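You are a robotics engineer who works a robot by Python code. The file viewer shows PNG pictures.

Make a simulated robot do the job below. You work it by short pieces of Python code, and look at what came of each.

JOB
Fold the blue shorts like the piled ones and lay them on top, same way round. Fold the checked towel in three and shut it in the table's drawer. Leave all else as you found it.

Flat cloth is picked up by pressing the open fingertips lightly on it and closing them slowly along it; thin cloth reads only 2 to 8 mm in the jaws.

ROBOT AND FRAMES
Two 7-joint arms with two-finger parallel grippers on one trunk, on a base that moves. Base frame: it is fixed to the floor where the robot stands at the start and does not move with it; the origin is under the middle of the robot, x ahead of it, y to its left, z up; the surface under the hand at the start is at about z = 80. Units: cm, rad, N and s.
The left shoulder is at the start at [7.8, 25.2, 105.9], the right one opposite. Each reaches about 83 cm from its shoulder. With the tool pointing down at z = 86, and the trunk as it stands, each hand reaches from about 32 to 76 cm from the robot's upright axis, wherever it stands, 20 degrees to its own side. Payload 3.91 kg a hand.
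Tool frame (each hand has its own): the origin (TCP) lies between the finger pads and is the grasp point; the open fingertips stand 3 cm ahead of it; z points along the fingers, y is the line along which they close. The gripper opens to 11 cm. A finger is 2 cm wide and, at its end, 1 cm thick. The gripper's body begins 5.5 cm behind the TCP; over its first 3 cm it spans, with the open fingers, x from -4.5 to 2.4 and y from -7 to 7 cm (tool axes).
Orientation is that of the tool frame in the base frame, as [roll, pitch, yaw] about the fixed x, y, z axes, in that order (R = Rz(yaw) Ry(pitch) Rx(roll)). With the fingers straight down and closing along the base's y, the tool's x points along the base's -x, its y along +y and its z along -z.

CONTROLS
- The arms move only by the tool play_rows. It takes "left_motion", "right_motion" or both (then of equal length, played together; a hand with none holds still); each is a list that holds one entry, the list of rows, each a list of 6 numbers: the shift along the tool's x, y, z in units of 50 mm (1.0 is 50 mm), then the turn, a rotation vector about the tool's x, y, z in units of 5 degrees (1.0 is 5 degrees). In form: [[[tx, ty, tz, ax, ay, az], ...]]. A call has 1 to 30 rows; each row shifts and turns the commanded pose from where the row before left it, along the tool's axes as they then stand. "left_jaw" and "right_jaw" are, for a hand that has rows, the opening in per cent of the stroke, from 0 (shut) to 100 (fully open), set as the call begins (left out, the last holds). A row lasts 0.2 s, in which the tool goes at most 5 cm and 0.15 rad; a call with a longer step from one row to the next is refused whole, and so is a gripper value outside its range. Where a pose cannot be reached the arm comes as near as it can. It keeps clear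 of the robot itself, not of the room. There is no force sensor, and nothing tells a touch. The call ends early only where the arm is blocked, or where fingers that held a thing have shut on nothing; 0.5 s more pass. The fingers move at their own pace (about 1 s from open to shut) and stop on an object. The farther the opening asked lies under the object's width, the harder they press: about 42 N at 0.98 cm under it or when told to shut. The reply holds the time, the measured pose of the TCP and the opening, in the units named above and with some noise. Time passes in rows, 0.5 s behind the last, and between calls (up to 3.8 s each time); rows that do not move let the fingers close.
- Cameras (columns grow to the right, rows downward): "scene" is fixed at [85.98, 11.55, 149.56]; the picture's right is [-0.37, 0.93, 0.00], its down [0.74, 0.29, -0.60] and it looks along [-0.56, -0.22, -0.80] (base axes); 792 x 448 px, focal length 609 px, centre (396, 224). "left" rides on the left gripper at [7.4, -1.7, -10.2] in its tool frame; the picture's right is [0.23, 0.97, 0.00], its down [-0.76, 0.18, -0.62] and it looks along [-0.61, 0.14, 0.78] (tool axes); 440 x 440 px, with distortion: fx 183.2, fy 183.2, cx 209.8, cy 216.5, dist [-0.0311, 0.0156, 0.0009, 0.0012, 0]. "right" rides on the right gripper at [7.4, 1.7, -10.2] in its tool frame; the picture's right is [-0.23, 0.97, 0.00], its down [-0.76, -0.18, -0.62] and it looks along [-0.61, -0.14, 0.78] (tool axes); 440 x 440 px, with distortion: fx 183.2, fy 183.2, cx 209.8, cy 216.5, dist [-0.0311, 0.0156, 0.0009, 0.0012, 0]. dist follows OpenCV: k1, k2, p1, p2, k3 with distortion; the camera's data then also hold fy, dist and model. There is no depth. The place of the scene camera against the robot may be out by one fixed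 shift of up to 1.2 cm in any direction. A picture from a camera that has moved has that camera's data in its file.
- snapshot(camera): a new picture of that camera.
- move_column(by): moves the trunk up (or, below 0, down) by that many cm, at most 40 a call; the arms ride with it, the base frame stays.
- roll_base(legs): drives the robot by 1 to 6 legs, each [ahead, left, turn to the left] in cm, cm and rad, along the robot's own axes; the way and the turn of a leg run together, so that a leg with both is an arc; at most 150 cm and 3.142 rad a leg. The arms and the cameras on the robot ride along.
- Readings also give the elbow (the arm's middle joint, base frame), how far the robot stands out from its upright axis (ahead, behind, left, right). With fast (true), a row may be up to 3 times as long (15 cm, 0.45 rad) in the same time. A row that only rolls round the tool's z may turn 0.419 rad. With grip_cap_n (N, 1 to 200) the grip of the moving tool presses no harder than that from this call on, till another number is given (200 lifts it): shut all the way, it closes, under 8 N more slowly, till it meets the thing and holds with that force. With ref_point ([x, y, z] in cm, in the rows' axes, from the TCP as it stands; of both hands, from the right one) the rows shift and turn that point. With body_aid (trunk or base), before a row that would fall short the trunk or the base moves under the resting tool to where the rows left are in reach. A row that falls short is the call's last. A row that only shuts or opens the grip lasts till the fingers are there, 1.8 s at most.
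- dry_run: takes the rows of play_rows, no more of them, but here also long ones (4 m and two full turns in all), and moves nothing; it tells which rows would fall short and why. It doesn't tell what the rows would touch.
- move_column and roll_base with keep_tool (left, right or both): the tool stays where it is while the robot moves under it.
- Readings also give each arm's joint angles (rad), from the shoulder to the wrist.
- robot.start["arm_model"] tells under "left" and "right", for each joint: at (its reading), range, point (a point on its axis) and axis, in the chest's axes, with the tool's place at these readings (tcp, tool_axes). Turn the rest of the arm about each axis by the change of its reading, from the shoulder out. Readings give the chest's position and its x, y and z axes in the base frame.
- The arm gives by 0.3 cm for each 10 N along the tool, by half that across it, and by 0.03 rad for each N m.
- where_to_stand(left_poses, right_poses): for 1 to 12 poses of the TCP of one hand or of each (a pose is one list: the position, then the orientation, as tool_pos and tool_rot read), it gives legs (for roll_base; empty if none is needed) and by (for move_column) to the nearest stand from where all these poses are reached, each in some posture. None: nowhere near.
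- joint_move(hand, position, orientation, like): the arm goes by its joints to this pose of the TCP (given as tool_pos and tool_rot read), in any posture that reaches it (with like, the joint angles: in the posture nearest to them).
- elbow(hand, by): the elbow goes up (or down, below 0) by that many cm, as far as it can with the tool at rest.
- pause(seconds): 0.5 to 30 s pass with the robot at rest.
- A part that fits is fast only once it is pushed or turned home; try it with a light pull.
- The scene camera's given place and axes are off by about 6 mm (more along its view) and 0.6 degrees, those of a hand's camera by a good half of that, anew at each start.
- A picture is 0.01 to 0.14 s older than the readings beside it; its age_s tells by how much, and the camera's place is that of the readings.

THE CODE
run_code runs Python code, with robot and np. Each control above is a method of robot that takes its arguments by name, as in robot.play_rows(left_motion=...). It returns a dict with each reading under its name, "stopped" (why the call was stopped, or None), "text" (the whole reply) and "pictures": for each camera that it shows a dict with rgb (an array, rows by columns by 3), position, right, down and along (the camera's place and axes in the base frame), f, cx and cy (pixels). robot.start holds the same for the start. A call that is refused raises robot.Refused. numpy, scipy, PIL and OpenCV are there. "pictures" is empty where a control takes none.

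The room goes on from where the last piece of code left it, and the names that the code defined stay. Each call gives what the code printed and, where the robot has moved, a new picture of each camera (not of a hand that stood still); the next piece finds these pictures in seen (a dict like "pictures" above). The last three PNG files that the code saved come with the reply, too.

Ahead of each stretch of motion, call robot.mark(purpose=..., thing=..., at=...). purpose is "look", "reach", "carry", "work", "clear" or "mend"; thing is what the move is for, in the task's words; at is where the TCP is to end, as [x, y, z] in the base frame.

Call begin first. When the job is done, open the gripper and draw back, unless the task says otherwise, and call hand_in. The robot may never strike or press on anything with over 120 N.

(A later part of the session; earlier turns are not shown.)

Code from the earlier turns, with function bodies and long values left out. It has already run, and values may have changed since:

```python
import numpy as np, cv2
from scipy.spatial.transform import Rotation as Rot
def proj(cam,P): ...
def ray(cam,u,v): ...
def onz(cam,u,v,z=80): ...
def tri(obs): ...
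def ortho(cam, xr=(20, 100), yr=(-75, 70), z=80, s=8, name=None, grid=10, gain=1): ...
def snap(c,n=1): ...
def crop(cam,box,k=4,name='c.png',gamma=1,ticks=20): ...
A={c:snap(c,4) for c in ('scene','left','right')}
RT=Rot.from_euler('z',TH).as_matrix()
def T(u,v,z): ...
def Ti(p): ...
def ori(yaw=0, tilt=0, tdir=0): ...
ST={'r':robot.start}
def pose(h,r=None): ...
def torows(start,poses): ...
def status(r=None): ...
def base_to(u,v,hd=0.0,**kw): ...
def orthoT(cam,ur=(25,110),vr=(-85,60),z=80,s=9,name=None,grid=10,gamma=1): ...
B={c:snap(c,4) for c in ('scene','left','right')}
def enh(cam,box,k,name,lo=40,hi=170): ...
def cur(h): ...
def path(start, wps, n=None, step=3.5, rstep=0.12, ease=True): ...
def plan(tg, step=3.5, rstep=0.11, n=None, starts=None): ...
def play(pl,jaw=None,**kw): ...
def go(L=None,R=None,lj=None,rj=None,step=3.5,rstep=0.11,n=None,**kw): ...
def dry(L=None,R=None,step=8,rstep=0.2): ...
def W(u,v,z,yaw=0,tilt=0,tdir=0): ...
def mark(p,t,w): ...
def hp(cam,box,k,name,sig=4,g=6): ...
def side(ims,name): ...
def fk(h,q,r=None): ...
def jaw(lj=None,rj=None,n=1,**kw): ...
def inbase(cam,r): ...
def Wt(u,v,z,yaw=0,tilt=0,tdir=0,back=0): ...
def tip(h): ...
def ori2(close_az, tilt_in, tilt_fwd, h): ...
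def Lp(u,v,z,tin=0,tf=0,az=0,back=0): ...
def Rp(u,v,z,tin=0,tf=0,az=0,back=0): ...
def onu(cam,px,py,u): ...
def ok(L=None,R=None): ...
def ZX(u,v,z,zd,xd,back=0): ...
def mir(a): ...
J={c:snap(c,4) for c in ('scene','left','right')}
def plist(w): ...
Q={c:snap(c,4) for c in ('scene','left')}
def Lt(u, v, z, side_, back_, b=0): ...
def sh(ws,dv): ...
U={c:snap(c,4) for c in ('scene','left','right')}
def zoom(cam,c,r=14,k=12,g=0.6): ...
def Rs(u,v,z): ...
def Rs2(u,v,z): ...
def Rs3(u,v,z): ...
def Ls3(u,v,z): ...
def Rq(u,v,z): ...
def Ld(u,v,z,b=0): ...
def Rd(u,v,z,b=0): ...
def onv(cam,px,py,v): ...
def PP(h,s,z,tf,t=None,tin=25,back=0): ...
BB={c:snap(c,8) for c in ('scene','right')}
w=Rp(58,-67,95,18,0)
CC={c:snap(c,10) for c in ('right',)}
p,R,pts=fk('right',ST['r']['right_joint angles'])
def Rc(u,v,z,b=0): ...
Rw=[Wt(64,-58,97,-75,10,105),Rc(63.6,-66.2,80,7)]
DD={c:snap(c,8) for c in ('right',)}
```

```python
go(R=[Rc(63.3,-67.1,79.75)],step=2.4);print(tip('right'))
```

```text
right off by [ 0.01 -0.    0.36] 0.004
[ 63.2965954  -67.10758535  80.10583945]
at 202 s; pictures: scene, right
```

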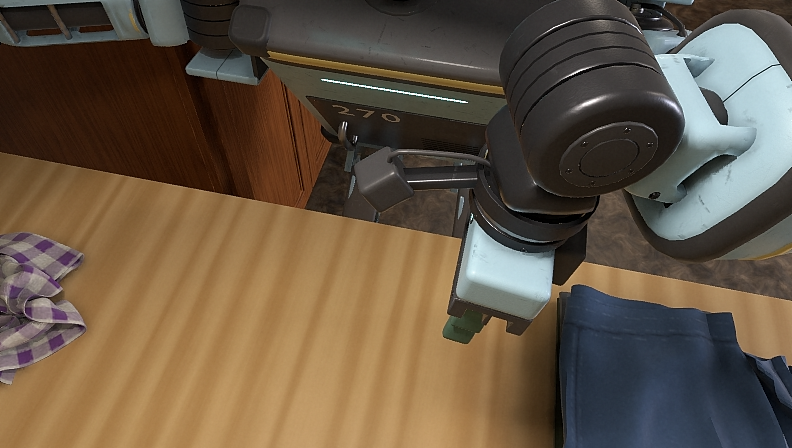

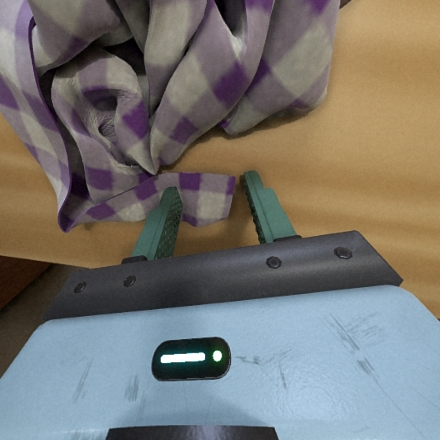

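```python
w=Rp(60,-34,128,35,5)
mark('work','checked towel',w)
jaw(rj=0)
Rw=[Rc(63,-66,88),Wt(61,-53,110,-80,22,95),w]
if ST['r']['right_width']>0.03 and ok(R=Rw): go(R=Rw,step=3)
status()
```

```text
t 202.9 widths 3.28 0.23 z 113.02 83.03
left T [ 63.72  -0.17 112.96] z [ 0.   -0.17 -0.98] y [-1. -0. -0.] w 3.28 elb [ 51.  27. 118.] q [ 2.52  0.57 -1.3   1.63 -1.12  1.85 -0.35]
right T [ 59.81 -35.73 130.43] z [ 0.07  0.58 -0.81] y [ 1.   -0.    0.09] w 0.23 elb [ 43. -60. 123.] q [ 2.81  0.78 -1.26  1.36 -0.78  1.84 -0.56]
t 207.6 base [ 16.4 -13.3] 0.002 chest [ 22.2 -13.4 106.9] out [53.0, 31.0, 48.0, 54.0] trunk [-32.2, 19.2] stopped None
at 208 s; pictures: scene, right
```

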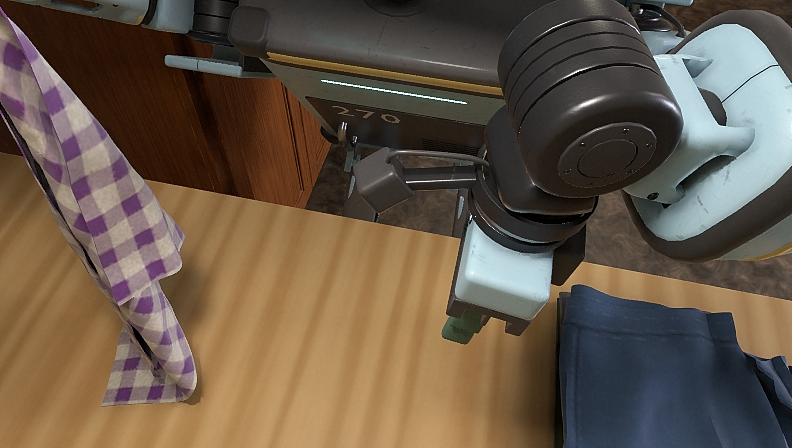

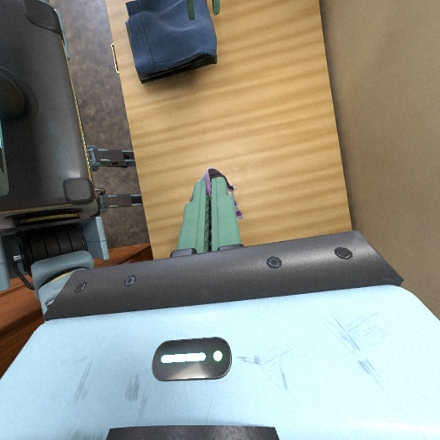

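```python
EE={c:snap(c,6) for c in ('scene','right')}
side([crop(EE['scene'],(0,0,230,430),2.5,None,0.7),crop(EE['right'],(170,140,270,260),7,None,0.8)],'a.png')
for u in (56,60,64): print(u,[onu(EE['scene'],*p,u).round(1) for p in ((118,304),(182,266),(184,237))])
print(Ti(onz(EE['scene'],102,405,80.2)))
```

```text
56 [array([ 56. , -46.4,  78.5]), array([ 56. , -32.9,  92.5]), array([ 56. , -30.8,  98.7])]
60 [array([ 60. , -40.5,  87.8]), array([ 60. , -28.8,  99.9]), array([ 60. , -26.9, 105.3])]
64 [array([ 64. , -34.6,  97. ]), array([ 64. , -24.6, 107.3]), array([ 64. , -23.1, 111.9])]
[ 69.37874093 -40.42296016  80.2       ]
at 209 s; pictures: a.png
```

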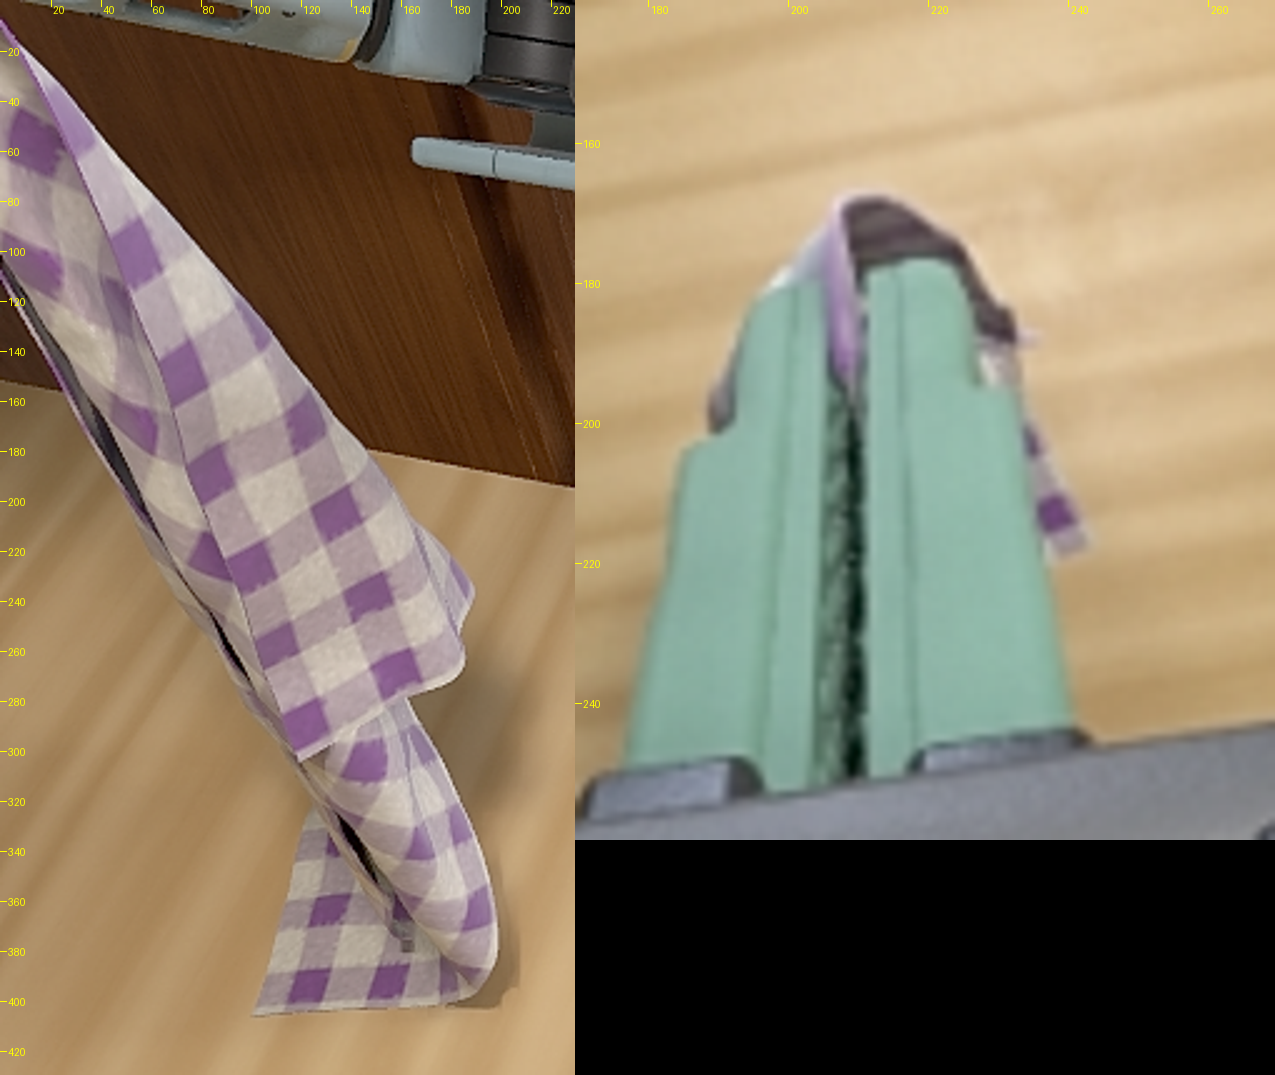

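```python
print(Ti(tri([(EE['scene'],118,304),(EE['right'],236,186)])[0]),tri([(EE['scene'],118,304),(EE['right'],236,186)])[1])
def azv(a,el=0): return (np.cos(np.radians(a))*np.cos(np.radians(el)),np.sin(np.radians(a))*np.cos(np.radians(el)),np.sin(np.radians(el)))
Rw=[ZX(60,-31,135,(.2,.57,-.8),azv(125,20)),ZX(60,-27,137,(.3,.55,-.78),azv(205))]
Lw=[ZX(64,-3,108,azv(-95,-55),(0,0,1)),ZX(64,-8,106,azv(-103,-22),(0,0,1))]
if ok(Lw,Rw):
    mark('reach','checked towel',Lw[-1])
    go(L=Lw,R=Rw,lj=45,step=2.5,rstep=0.11)
status()
```

```text
[ 65.48059096 -31.88165568 100.9562145 ] [0.3, 0.3]
left T [ 64.67  -5.33 107.15] z [-0.21 -0.9  -0.38] y [-0.97  0.22  0.  ] w 4.97 elb [ 50.  33. 101.] q [ 1.89  0.74 -0.98  1.76 -0.82  1.18 -0.83]
right T [ 59.14 -28.68 139.28] z [ 0.3   0.55 -0.78] y [-0.38  0.82  0.43] w 0.23 elb [ 46. -52. 127.] q [ 2.84  0.49 -0.96  1.18 -1.13  1.91 -2.3 ]
t 213.5 base [ 16.4 -13.3] 0.002 chest [ 22.1 -13.3 107.1] out [58.0, 31.0, 54.0, 47.0] trunk [-32.2, 19.2] stopped None
at 214 s; pictures: scene, right, left
```

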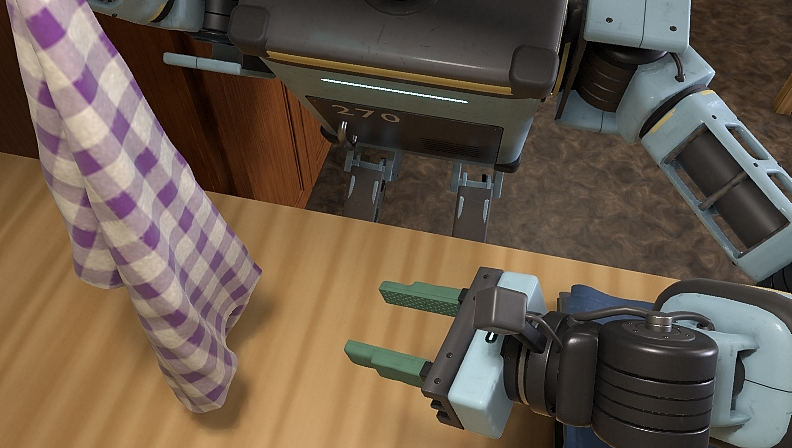

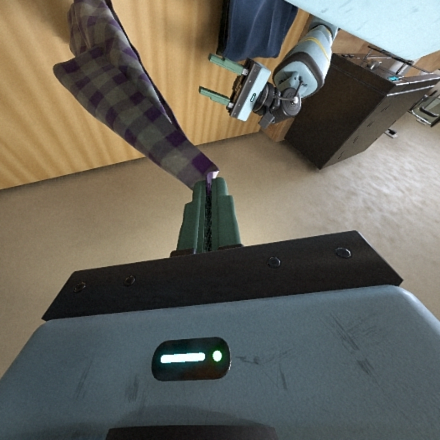

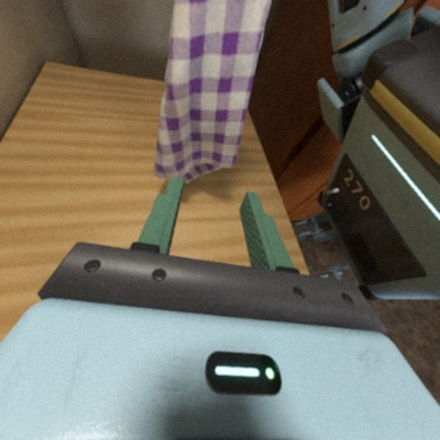

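```python
FF={c:snap(c,3) for c in ('scene','left','right')}
side([crop(FF['scene'],(0,0,290,430),2.4,None,0.7),crop(FF['left'],(130,0,300,210),4.5,None,0.7)],'a.png')
crop(FF['right'],(30,0,250,220),4.5,'b.png',0.5)
```

```text
at 216 s; pictures: a.png, b.png
```

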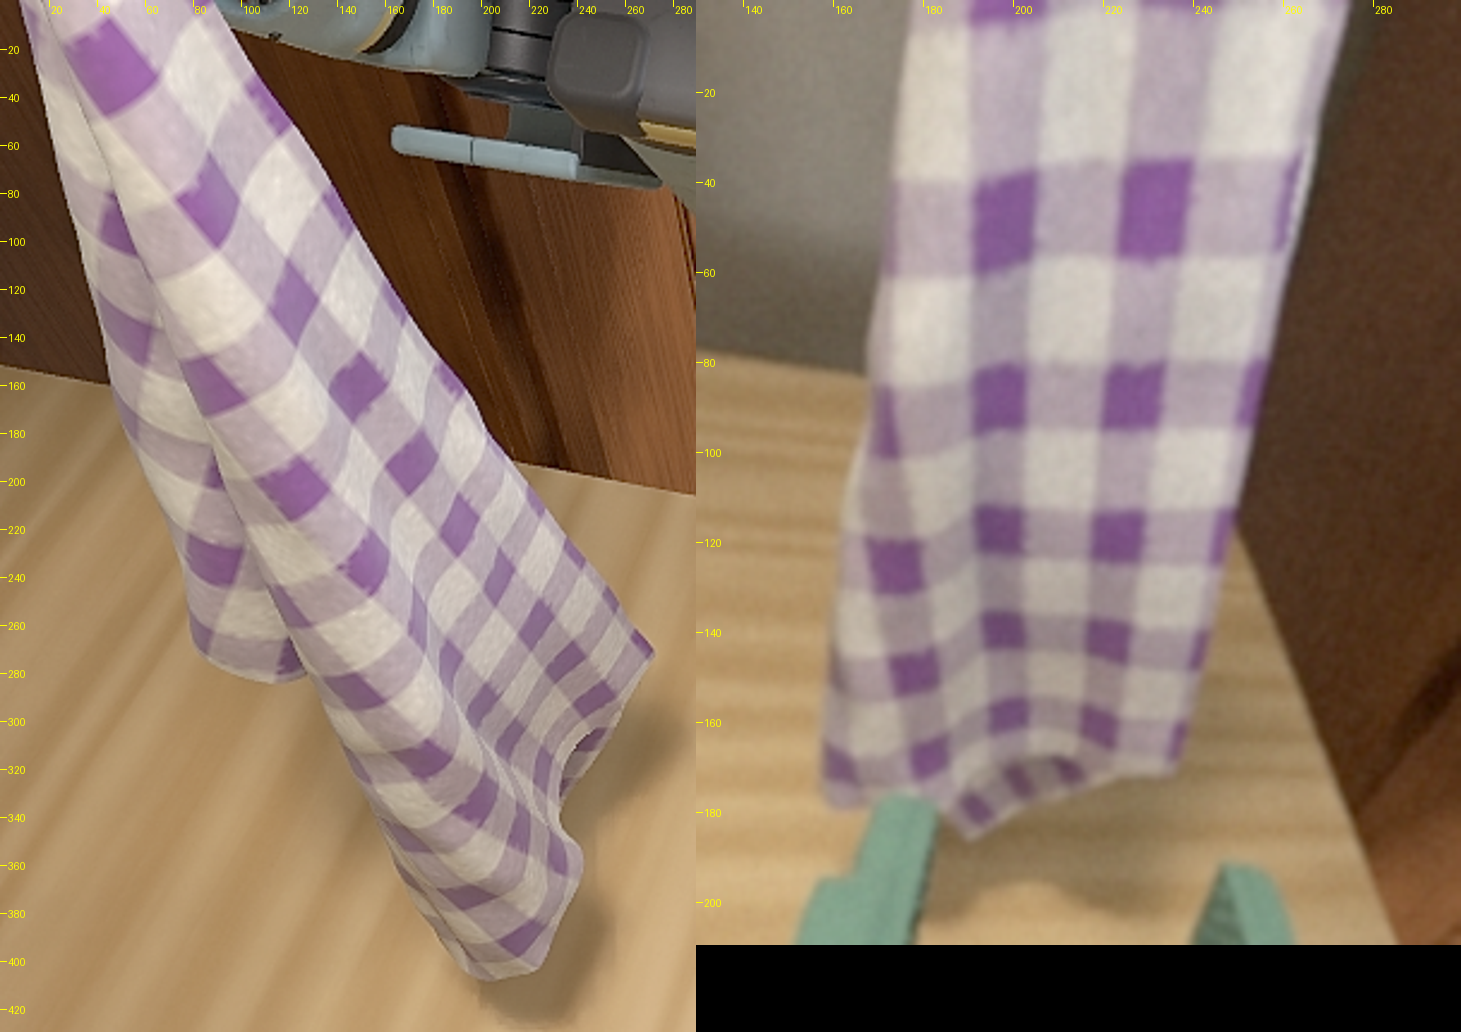

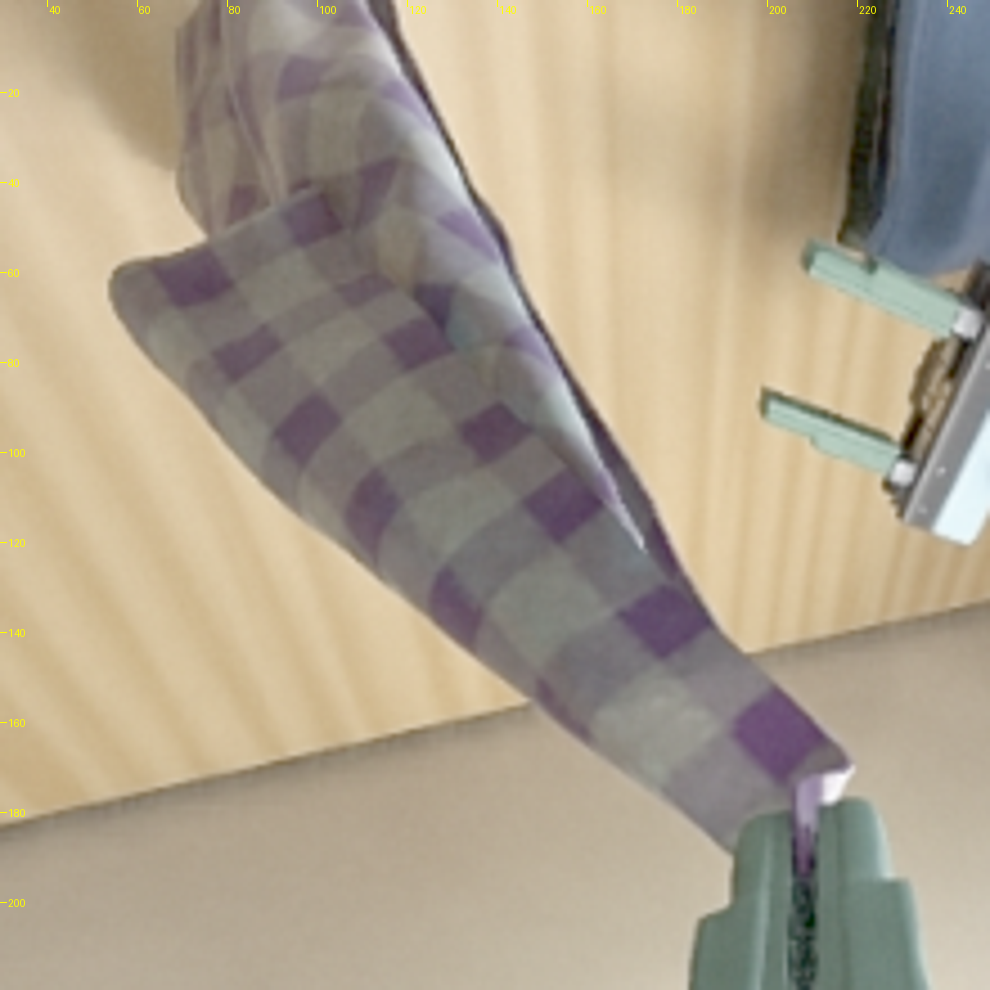

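```python
def TT(obs):
    P,e=tri(obs);return Ti(P).round(1),e
print('long corner',TT([(FF['scene'],272,272),(FF['left'],236,171)]))
print('lowest',TT([(FF['scene'],238,330),(FF['left'],191,186)]))
print('flap fold',TT([(FF['scene'],82,268),(FF['right'],54,62)]))
o=Ti(FF['right']['position']);print(o.round(1))
for px in ((100,41),(54,62),(138,95),(178,137)):
    d=Ti(ray(FF['right'],*px));print(px,d.round(2),[(o+d*(z-o[2])/d[2]).round(1) for z in (106,109,112)])
F2=snap('scene');F3=snap('right')
side([crop(F2,(0,0,290,430),1.6,None,0.7),crop(F3,(30,0,250,220),3,None,0.5)],'a.png')
```

```text
long corner (array([ 53.7, -23.2,  91.7]), [0.31, 0.31])
lowest (array([ 60.3, -25.6,  85.3]), [1.54, 1.54])
flap fold (array([ 63.5, -34.7, 103.3]), [1.04, 1.04])
[ 49.  -34.  144.6]
(100, 41) [ 0.25  0.17 -0.95] [array([ 59.4, -27.2, 106. ]), array([ 58.6, -27.7, 109. ]), array([ 57.8, -28.2, 112. ])]
(54, 62) [ 0.31  0.   -0.95] [array([ 61.8, -33.9, 106. ]), array([ 60.8, -34. , 109. ]), array([ 59.9, -34. , 112. ])]
(138, 95) [ 0.41  0.26 -0.88] [array([ 67. , -22.7, 106. ]), array([ 65.6, -23.6, 109. ]), array([ 64.2, -24.5, 112. ])]
(178, 137) [ 0.55  0.39 -0.74] [array([ 77.8, -13.9, 106. ]), array([ 75.6, -15.4, 109. ]), array([ 73.3, -17. , 112. ])]
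at 216 s; pictures: a.png
```

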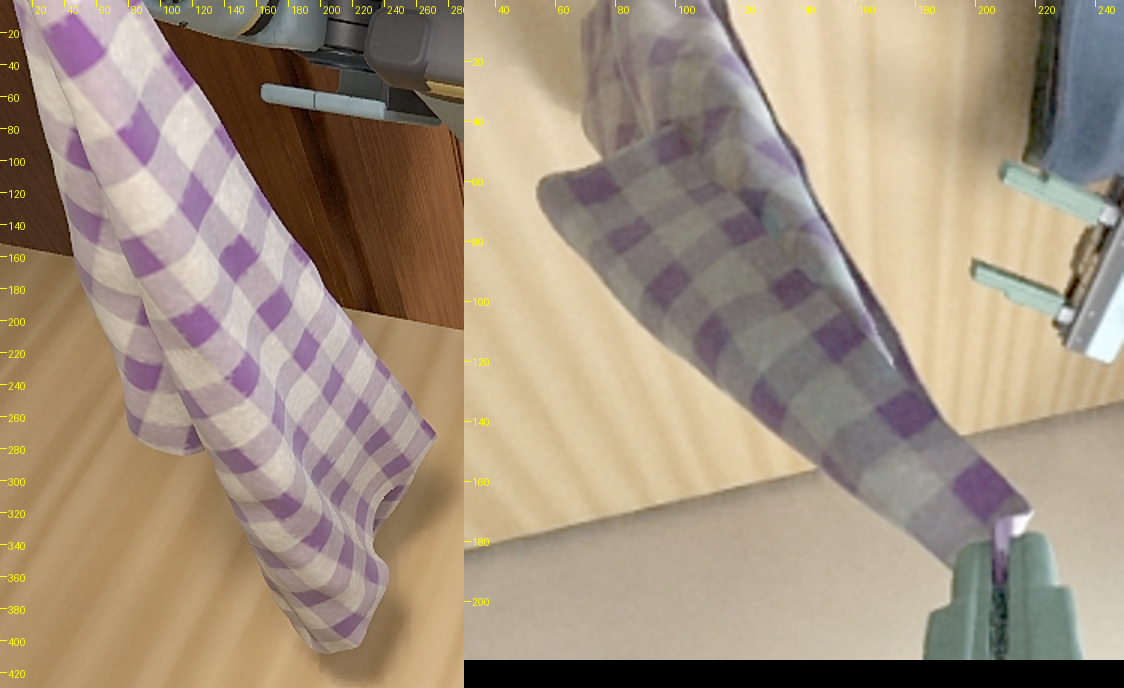

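```python
Rw=[ZX(60,-27,137,(.25,.57,-.78),azv(135,15))]
mark('work','checked towel',Rw[0])
go(R=Rw,rstep=0.09,n=14)
def settle(c='scene',n=8):
    prev=None
    for i in range(n):
        p=snap(c);a=p['rgb'].astype(float)
        if prev is not None: print(round(float(np.abs(cv2.GaussianBlur(a-prev,(0,0),1.5)).max()),1),end=' ')
        prev=a
settle()
```

```text
130.7 164.7 115.1 78.1 105.9 105.1 16.2
at 222 s; pictures: scene, right
```

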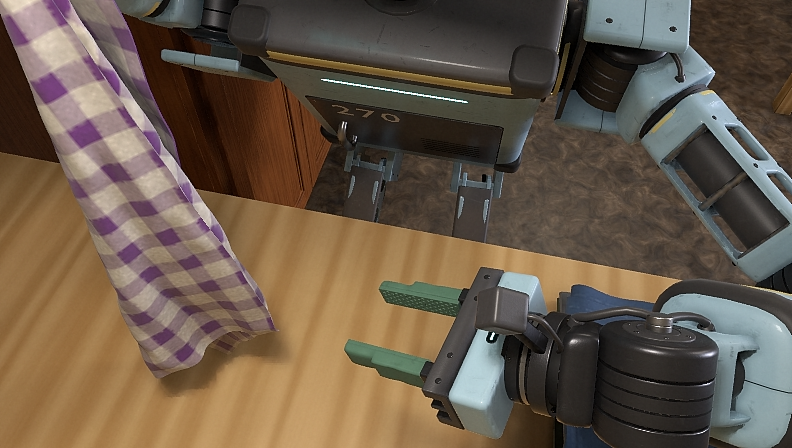

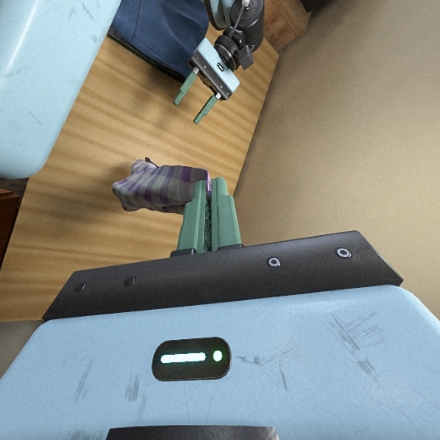

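```python
GG={c:snap(c,3) for c in ('scene','left','right')}
side([crop(GG['scene'],(0,0,320,440),2.3,None,0.7),crop(GG['left'],(120,0,310,220),4.5,None,0.7)],'a.png')
crop(GG['right'],(30,0,280,240),4,'b.png',0.5)
```

```text
at 222 s; pictures: a.png, b.png
```

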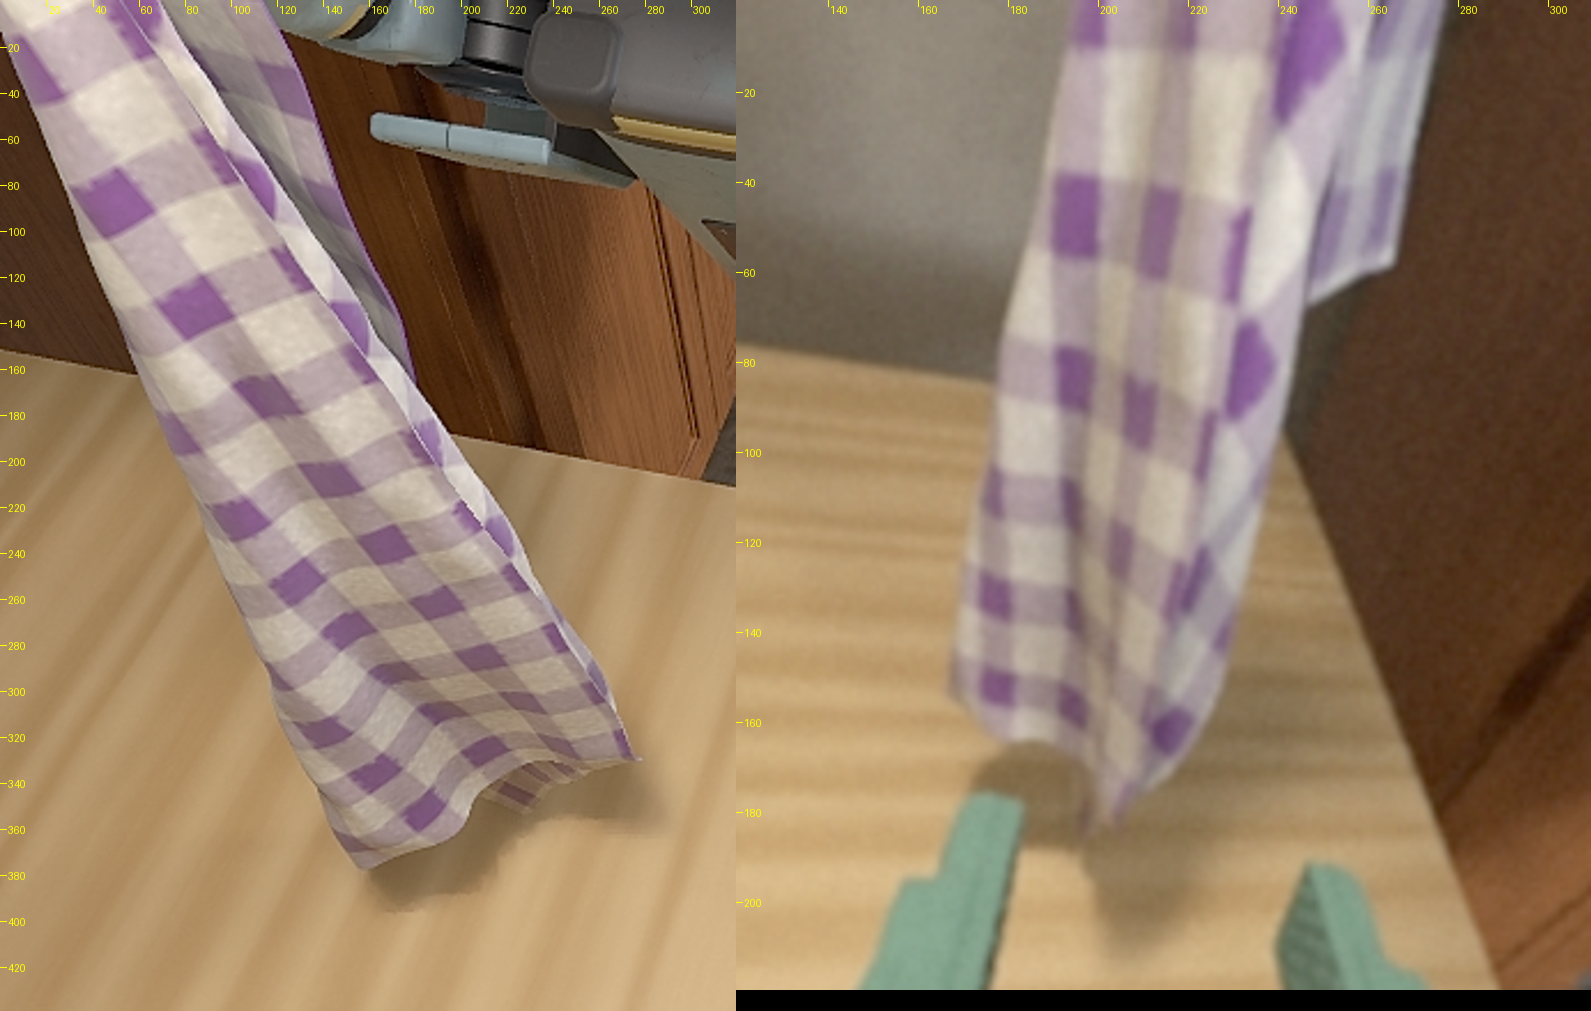

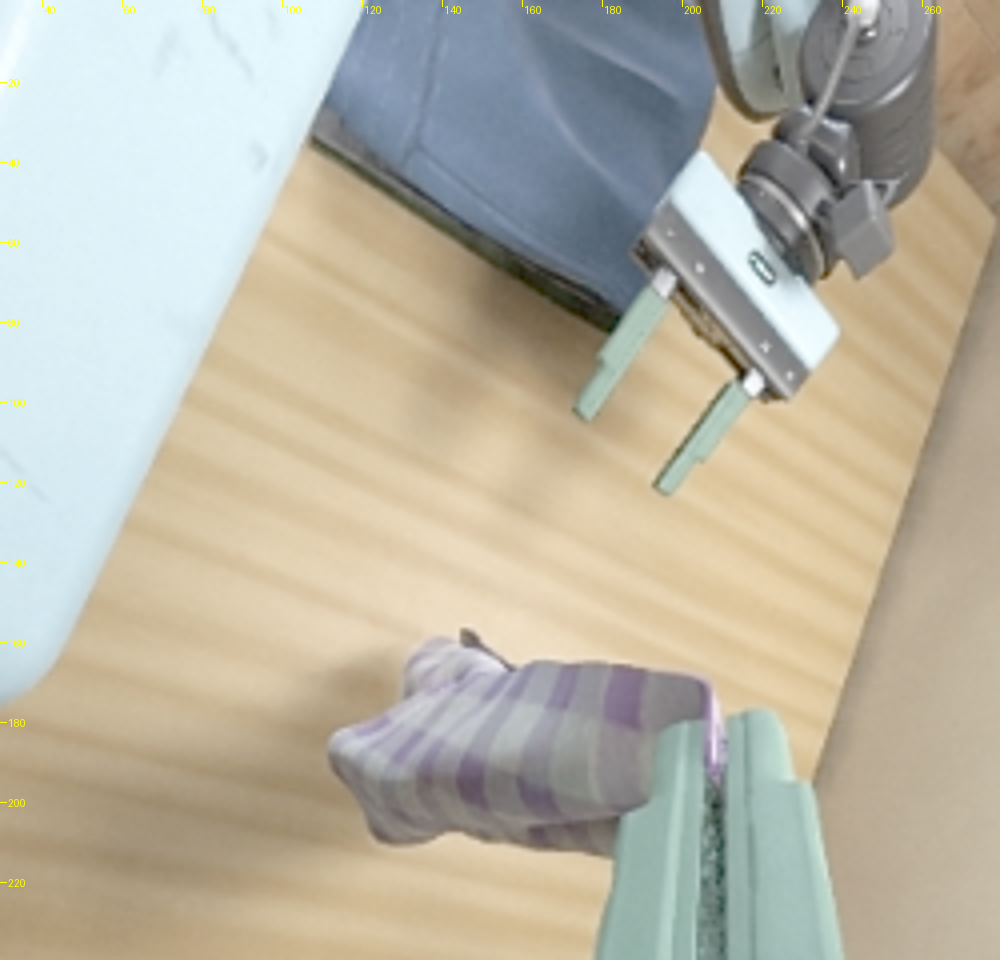

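```python
print('corner',TT([(GG['left'],266,58),(GG['right'],112,189)]))
print('flap',TT([(GG['left'],250,66),(GG['right'],123,209)]))
print('edge up',TT([(GG['left'],276,3),(GG['scene'],140,60)]),TT([(GG['left'],266,56),(GG['scene'],176,145)]))
print('long corner',TT([(GG['left'],197,185),(GG['scene'],278,330)]),TT([(GG['right'],145,157),(GG['scene'],278,330)]))
print('middle fold',TT([(GG['left'],247,55),(GG['scene'],180,165)]))
print(Ti(GG['left']['position']).round(1),Ti(ray(GG['left'],266,58)).round(2),Ti(ray(GG['left'],248,58)).round(2))
```

```text
corner (array([ 53.6, -30.3, 108.2]), [0.66, 0.66])
flap (array([ 55.7, -33.3, 106.3]), [1.95, 1.95])
edge up (array([ 50.8, -33.8, 114. ]), [2.28, 2.28]) (array([ 52.6, -30.4, 108.4]), [0.33, 0.33])
long corner (array([ 61.3, -19.6,  92.1]), [0.47, 0.47]) (array([ 60.7, -19.7,  92.1]), [0.27, 0.27])
middle fold (array([ 55.9, -28.5, 109. ]), [0.78, 0.78])
[ 67.8   0.9 117.9] [-0.41 -0.87 -0.27] [-0.35 -0.89 -0.29]
at 222 s; pictures: none, as the robot has not moved
```

```python
pR,RR=cur('right');Rz=Rot.from_euler('z',-33,degrees=True).as_matrix();R2=Rz@RR
Rw=[(T(66,-27,137)-3*R2[:,2],R2)]
Lw=[ZX(60,-15,110.5,azv(-96,-12),(0,0,1))]
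if ok(Lw,Rw):
    mark('reach','checked towel',ZX(58.5,-28.5,110.3,azv(-96,-12),(0,0,1)))
    go(L=Lw,R=Rw,n=10,lj=40)
status();settle(n=10)
HH={c:snap(c,2) for c in ('scene','left','right')}
side([crop(HH['scene'],(0,0,320,440),2.3,None,0.7),crop(HH['left'],(100,0,340,240),4,None,0.7)],'a.png')
crop(HH['right'],(60,60,280,260),4,'b.png',0.5)
```

```text
left T [ 60.34 -12.13 111.19] z [-0.11 -0.97 -0.21] y [-0.99  0.11 -0.  ] w 4.37 elb [ 51.  32. 102.] q [ 1.93  0.71 -1.02  1.99 -0.92  0.78 -0.58]
right T [ 64.41 -28.04 139.33] z [ 0.52  0.34 -0.78] y [0.83 0.02 0.56] w 0.23 elb [ 44. -50. 130.] q [ 2.97  0.44 -1.24  1.13 -1.28  1.81 -0.77]
t 224.7 base [ 16.4 -13.3] 0.002 chest [ 22.1 -13.4 107. ] out [52.0, 31.0, 52.0, 45.0] trunk [-32.2, 19.2] stopped None
101.7 2.4 2.4 2.4 2.5 2.6 2.4 2.3 2.2
at 225 s; pictures: scene, right, left, a.png, b.png
```

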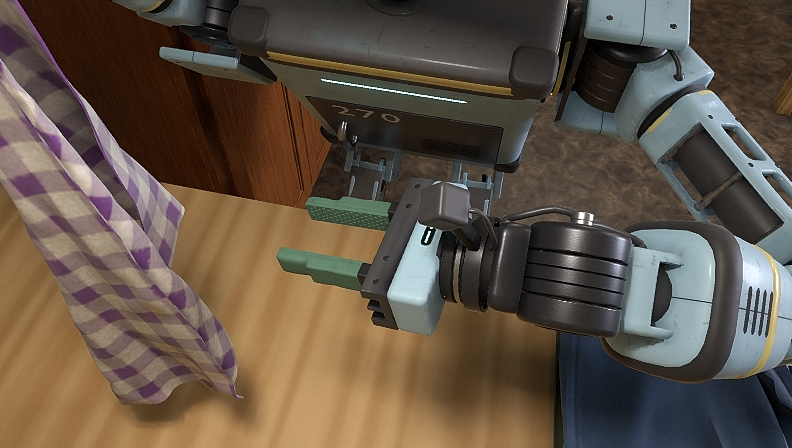

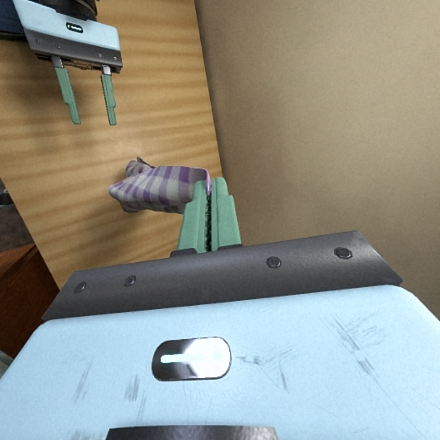

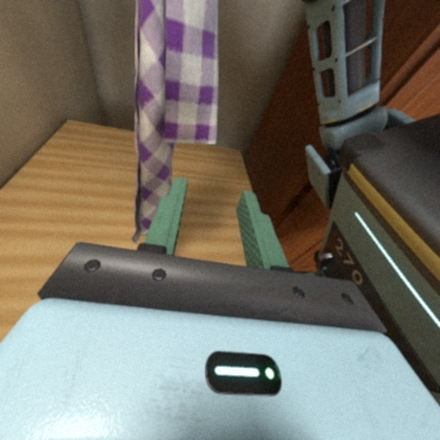

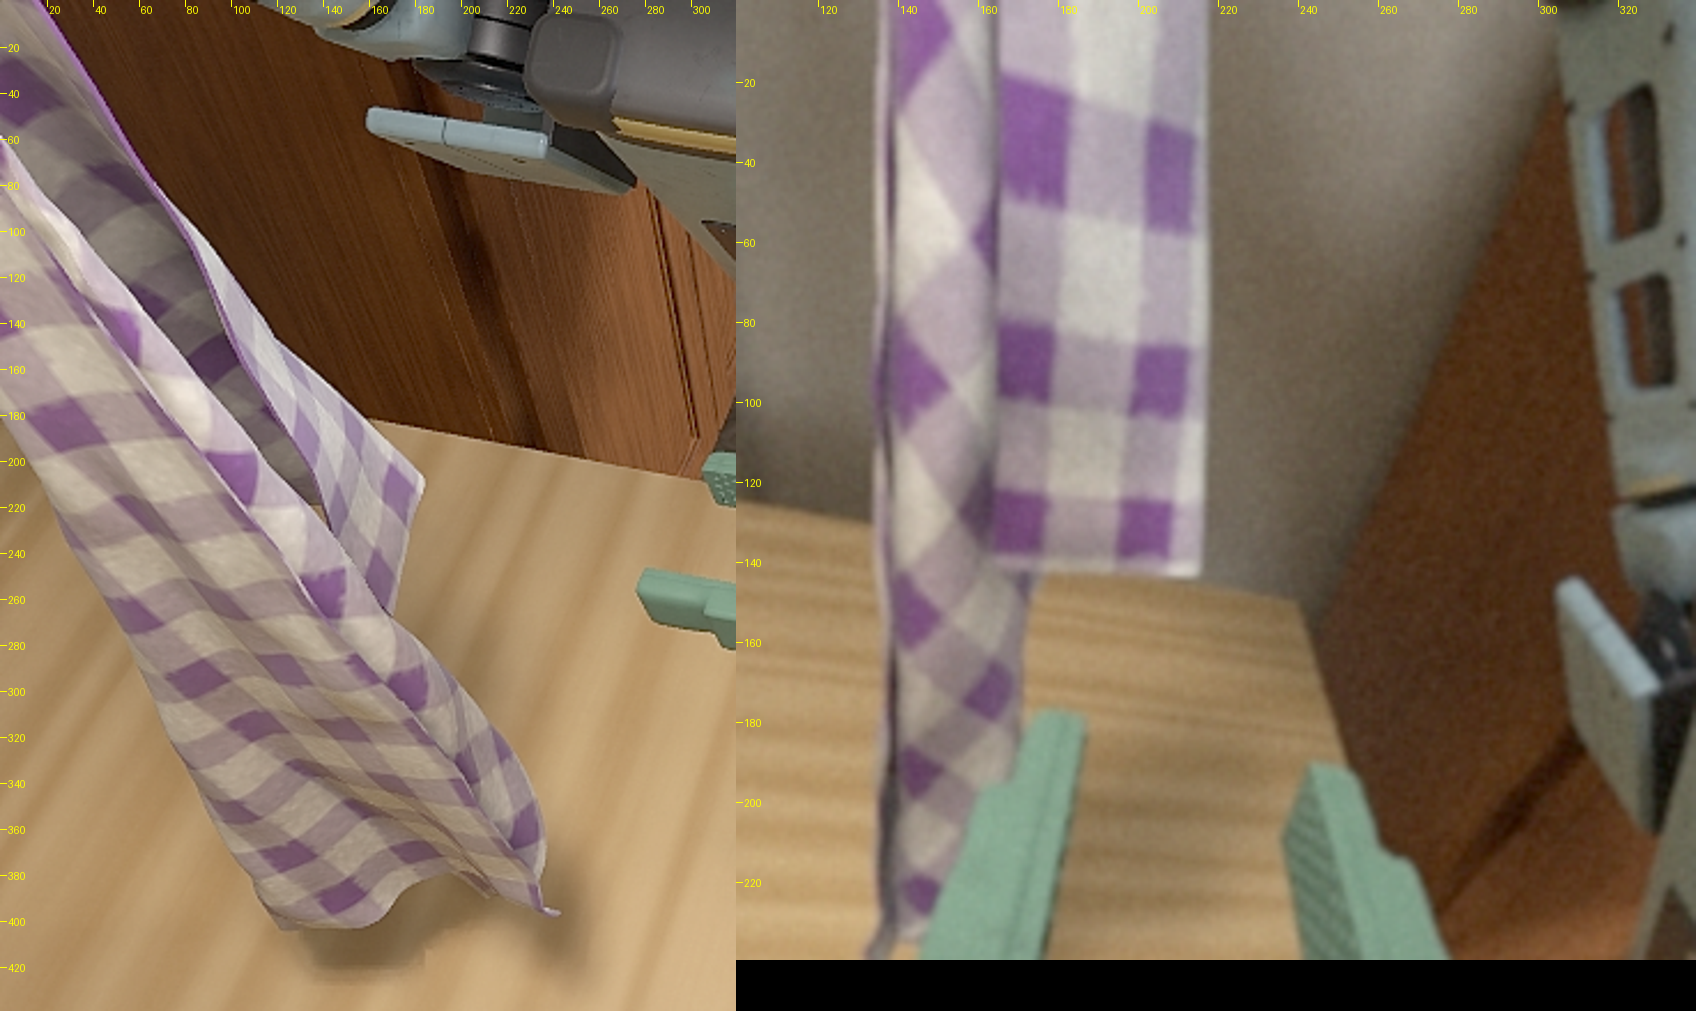

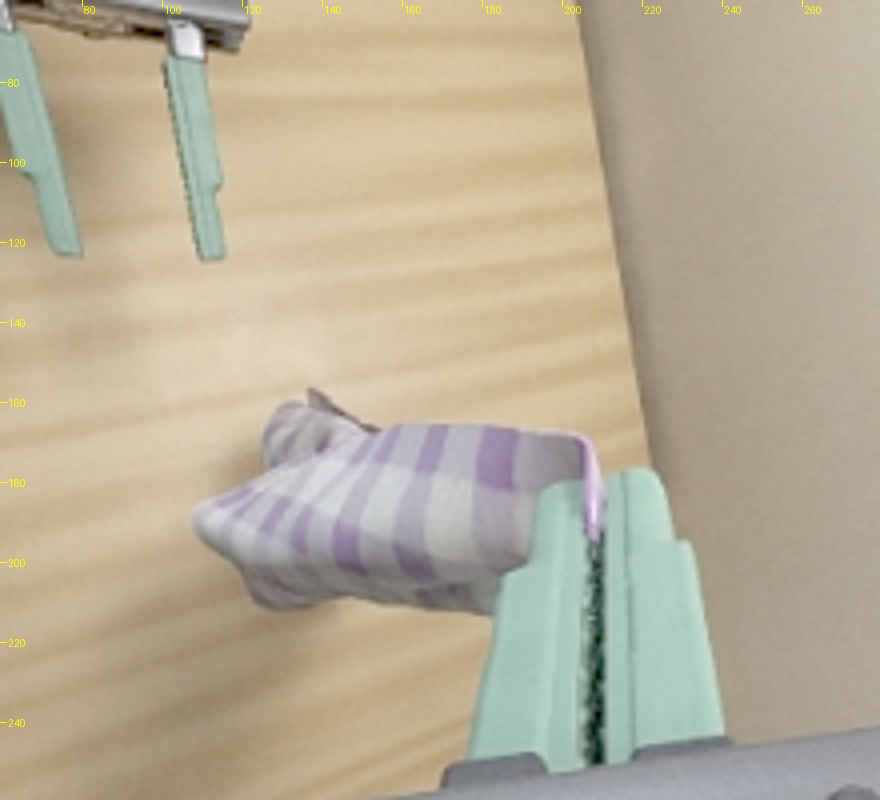

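```python
HH={c:snap(c,8) for c in ('scene','left','right')}
print('corner',TT([(HH['left'],163,141),(HH['scene'],168,266)]),TT([(HH['left'],163,141),(HH['scene'],168,266),(HH['right'],137,174)]))
print('flap fold',TT([(HH['left'],215,143),(HH['scene'],184,209),(HH['right'],108,190)]))
print('long corner',TT([(HH['left'],133,238),(HH['scene'],243,397),(HH['right'],136,157)]))
print('mid diamond a',TT([(HH['left'],146,94),(HH['scene'],102,207)]),'b',TT([(HH['left'],145,153),(HH['scene'],141,257)]))
print('edge sq',TT([(HH['left'],164,97),(HH['scene'],137,212)]))
side([crop(HH['left'],(120,60,230,190),7,None,0.7),crop(HH['scene'],(80,160,200,300),6.5,None,0.7)],'a.png')
print(Ti(HH['left']['position']).round(1),Ti(ray(HH['left'],163,130)).round(3))
```

```text
corner (array([ 64.7, -25.3, 108.1]), [0.01, 0.01]) (array([ 64.8, -25. , 108.4]), [0.13, 0.13, 0.12])
flap fold (array([ 58.4, -26.8, 108.1]), [0.49, 0.38, 0.13])
long corner (array([ 68.5, -20.6,  92.5]), [0.21, 0.13, 0.33])
mid diamond a (array([ 65.7, -27.8, 113.5]), [1.78, 1.78]) b (array([ 65.8, -26.4, 107.3]), [2.03, 2.03])
edge sq (array([ 64.3, -26.2, 113.3]), [0.73, 0.73])
[ 62.9  -3.9 120.6] [ 0.075 -0.885 -0.459]
at 225 s; pictures: a.png
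```

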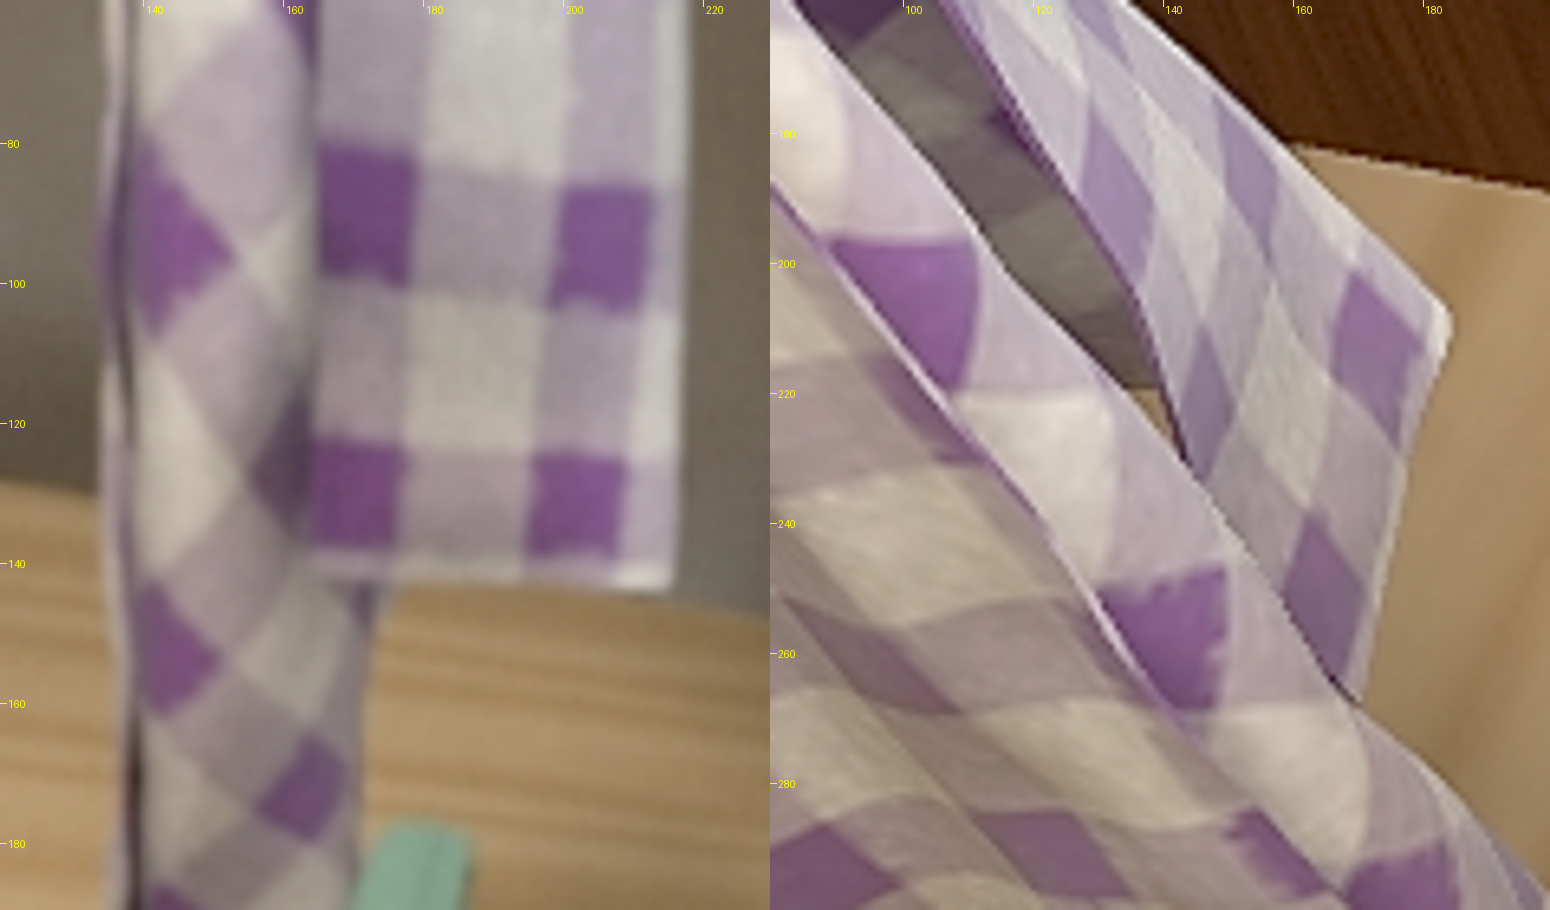

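```python
def Lh(u,v,z): return ZX(u,v,z,azv(-95,-13),(0,0,1))
Lw=[Lh(66,-13.5,101),Lh(69.6,-15.5,94.6)]
mark('reach','checked towel',Lh(69.2,-22.7,94.3))
if ok(Lw): go(L=Lw,lj=30,step=3)
status()
II={c:snap(c,6) for c in ('scene','left','right')}
side([crop(II['left'],(140,60,300,260),5,None,0.7),crop(II['scene'],(180,320,340,448),6,None,0.7)],'a.png')
crop(II['right'],(100,120,180,200),10,'b.png',0.6)
```

```text
left T [ 69.86 -12.66  95.27] z [-0.08 -0.97 -0.22] y [-1.    0.09 -0.  ] w 3.28 elb [51. 28. 93.] q [ 1.65  0.57 -1.05  1.62 -0.93  0.89 -1.04]
right T [ 64.4  -28.05 139.33] z [ 0.52  0.34 -0.78] y [0.83 0.02 0.56] w 0.23 elb [ 44. -50. 130.] q [ 2.97  0.44 -1.23  1.13 -1.28  1.81 -0.77]
t 227.5 base [ 16.4 -13.3] 0.002 chest [ 22.2 -13.4 107. ] out [61.0, 31.0, 49.0, 45.0] trunk [-32.2, 19.2] stopped None
at 227 s; pictures: scene, left, a.png, b.png
```

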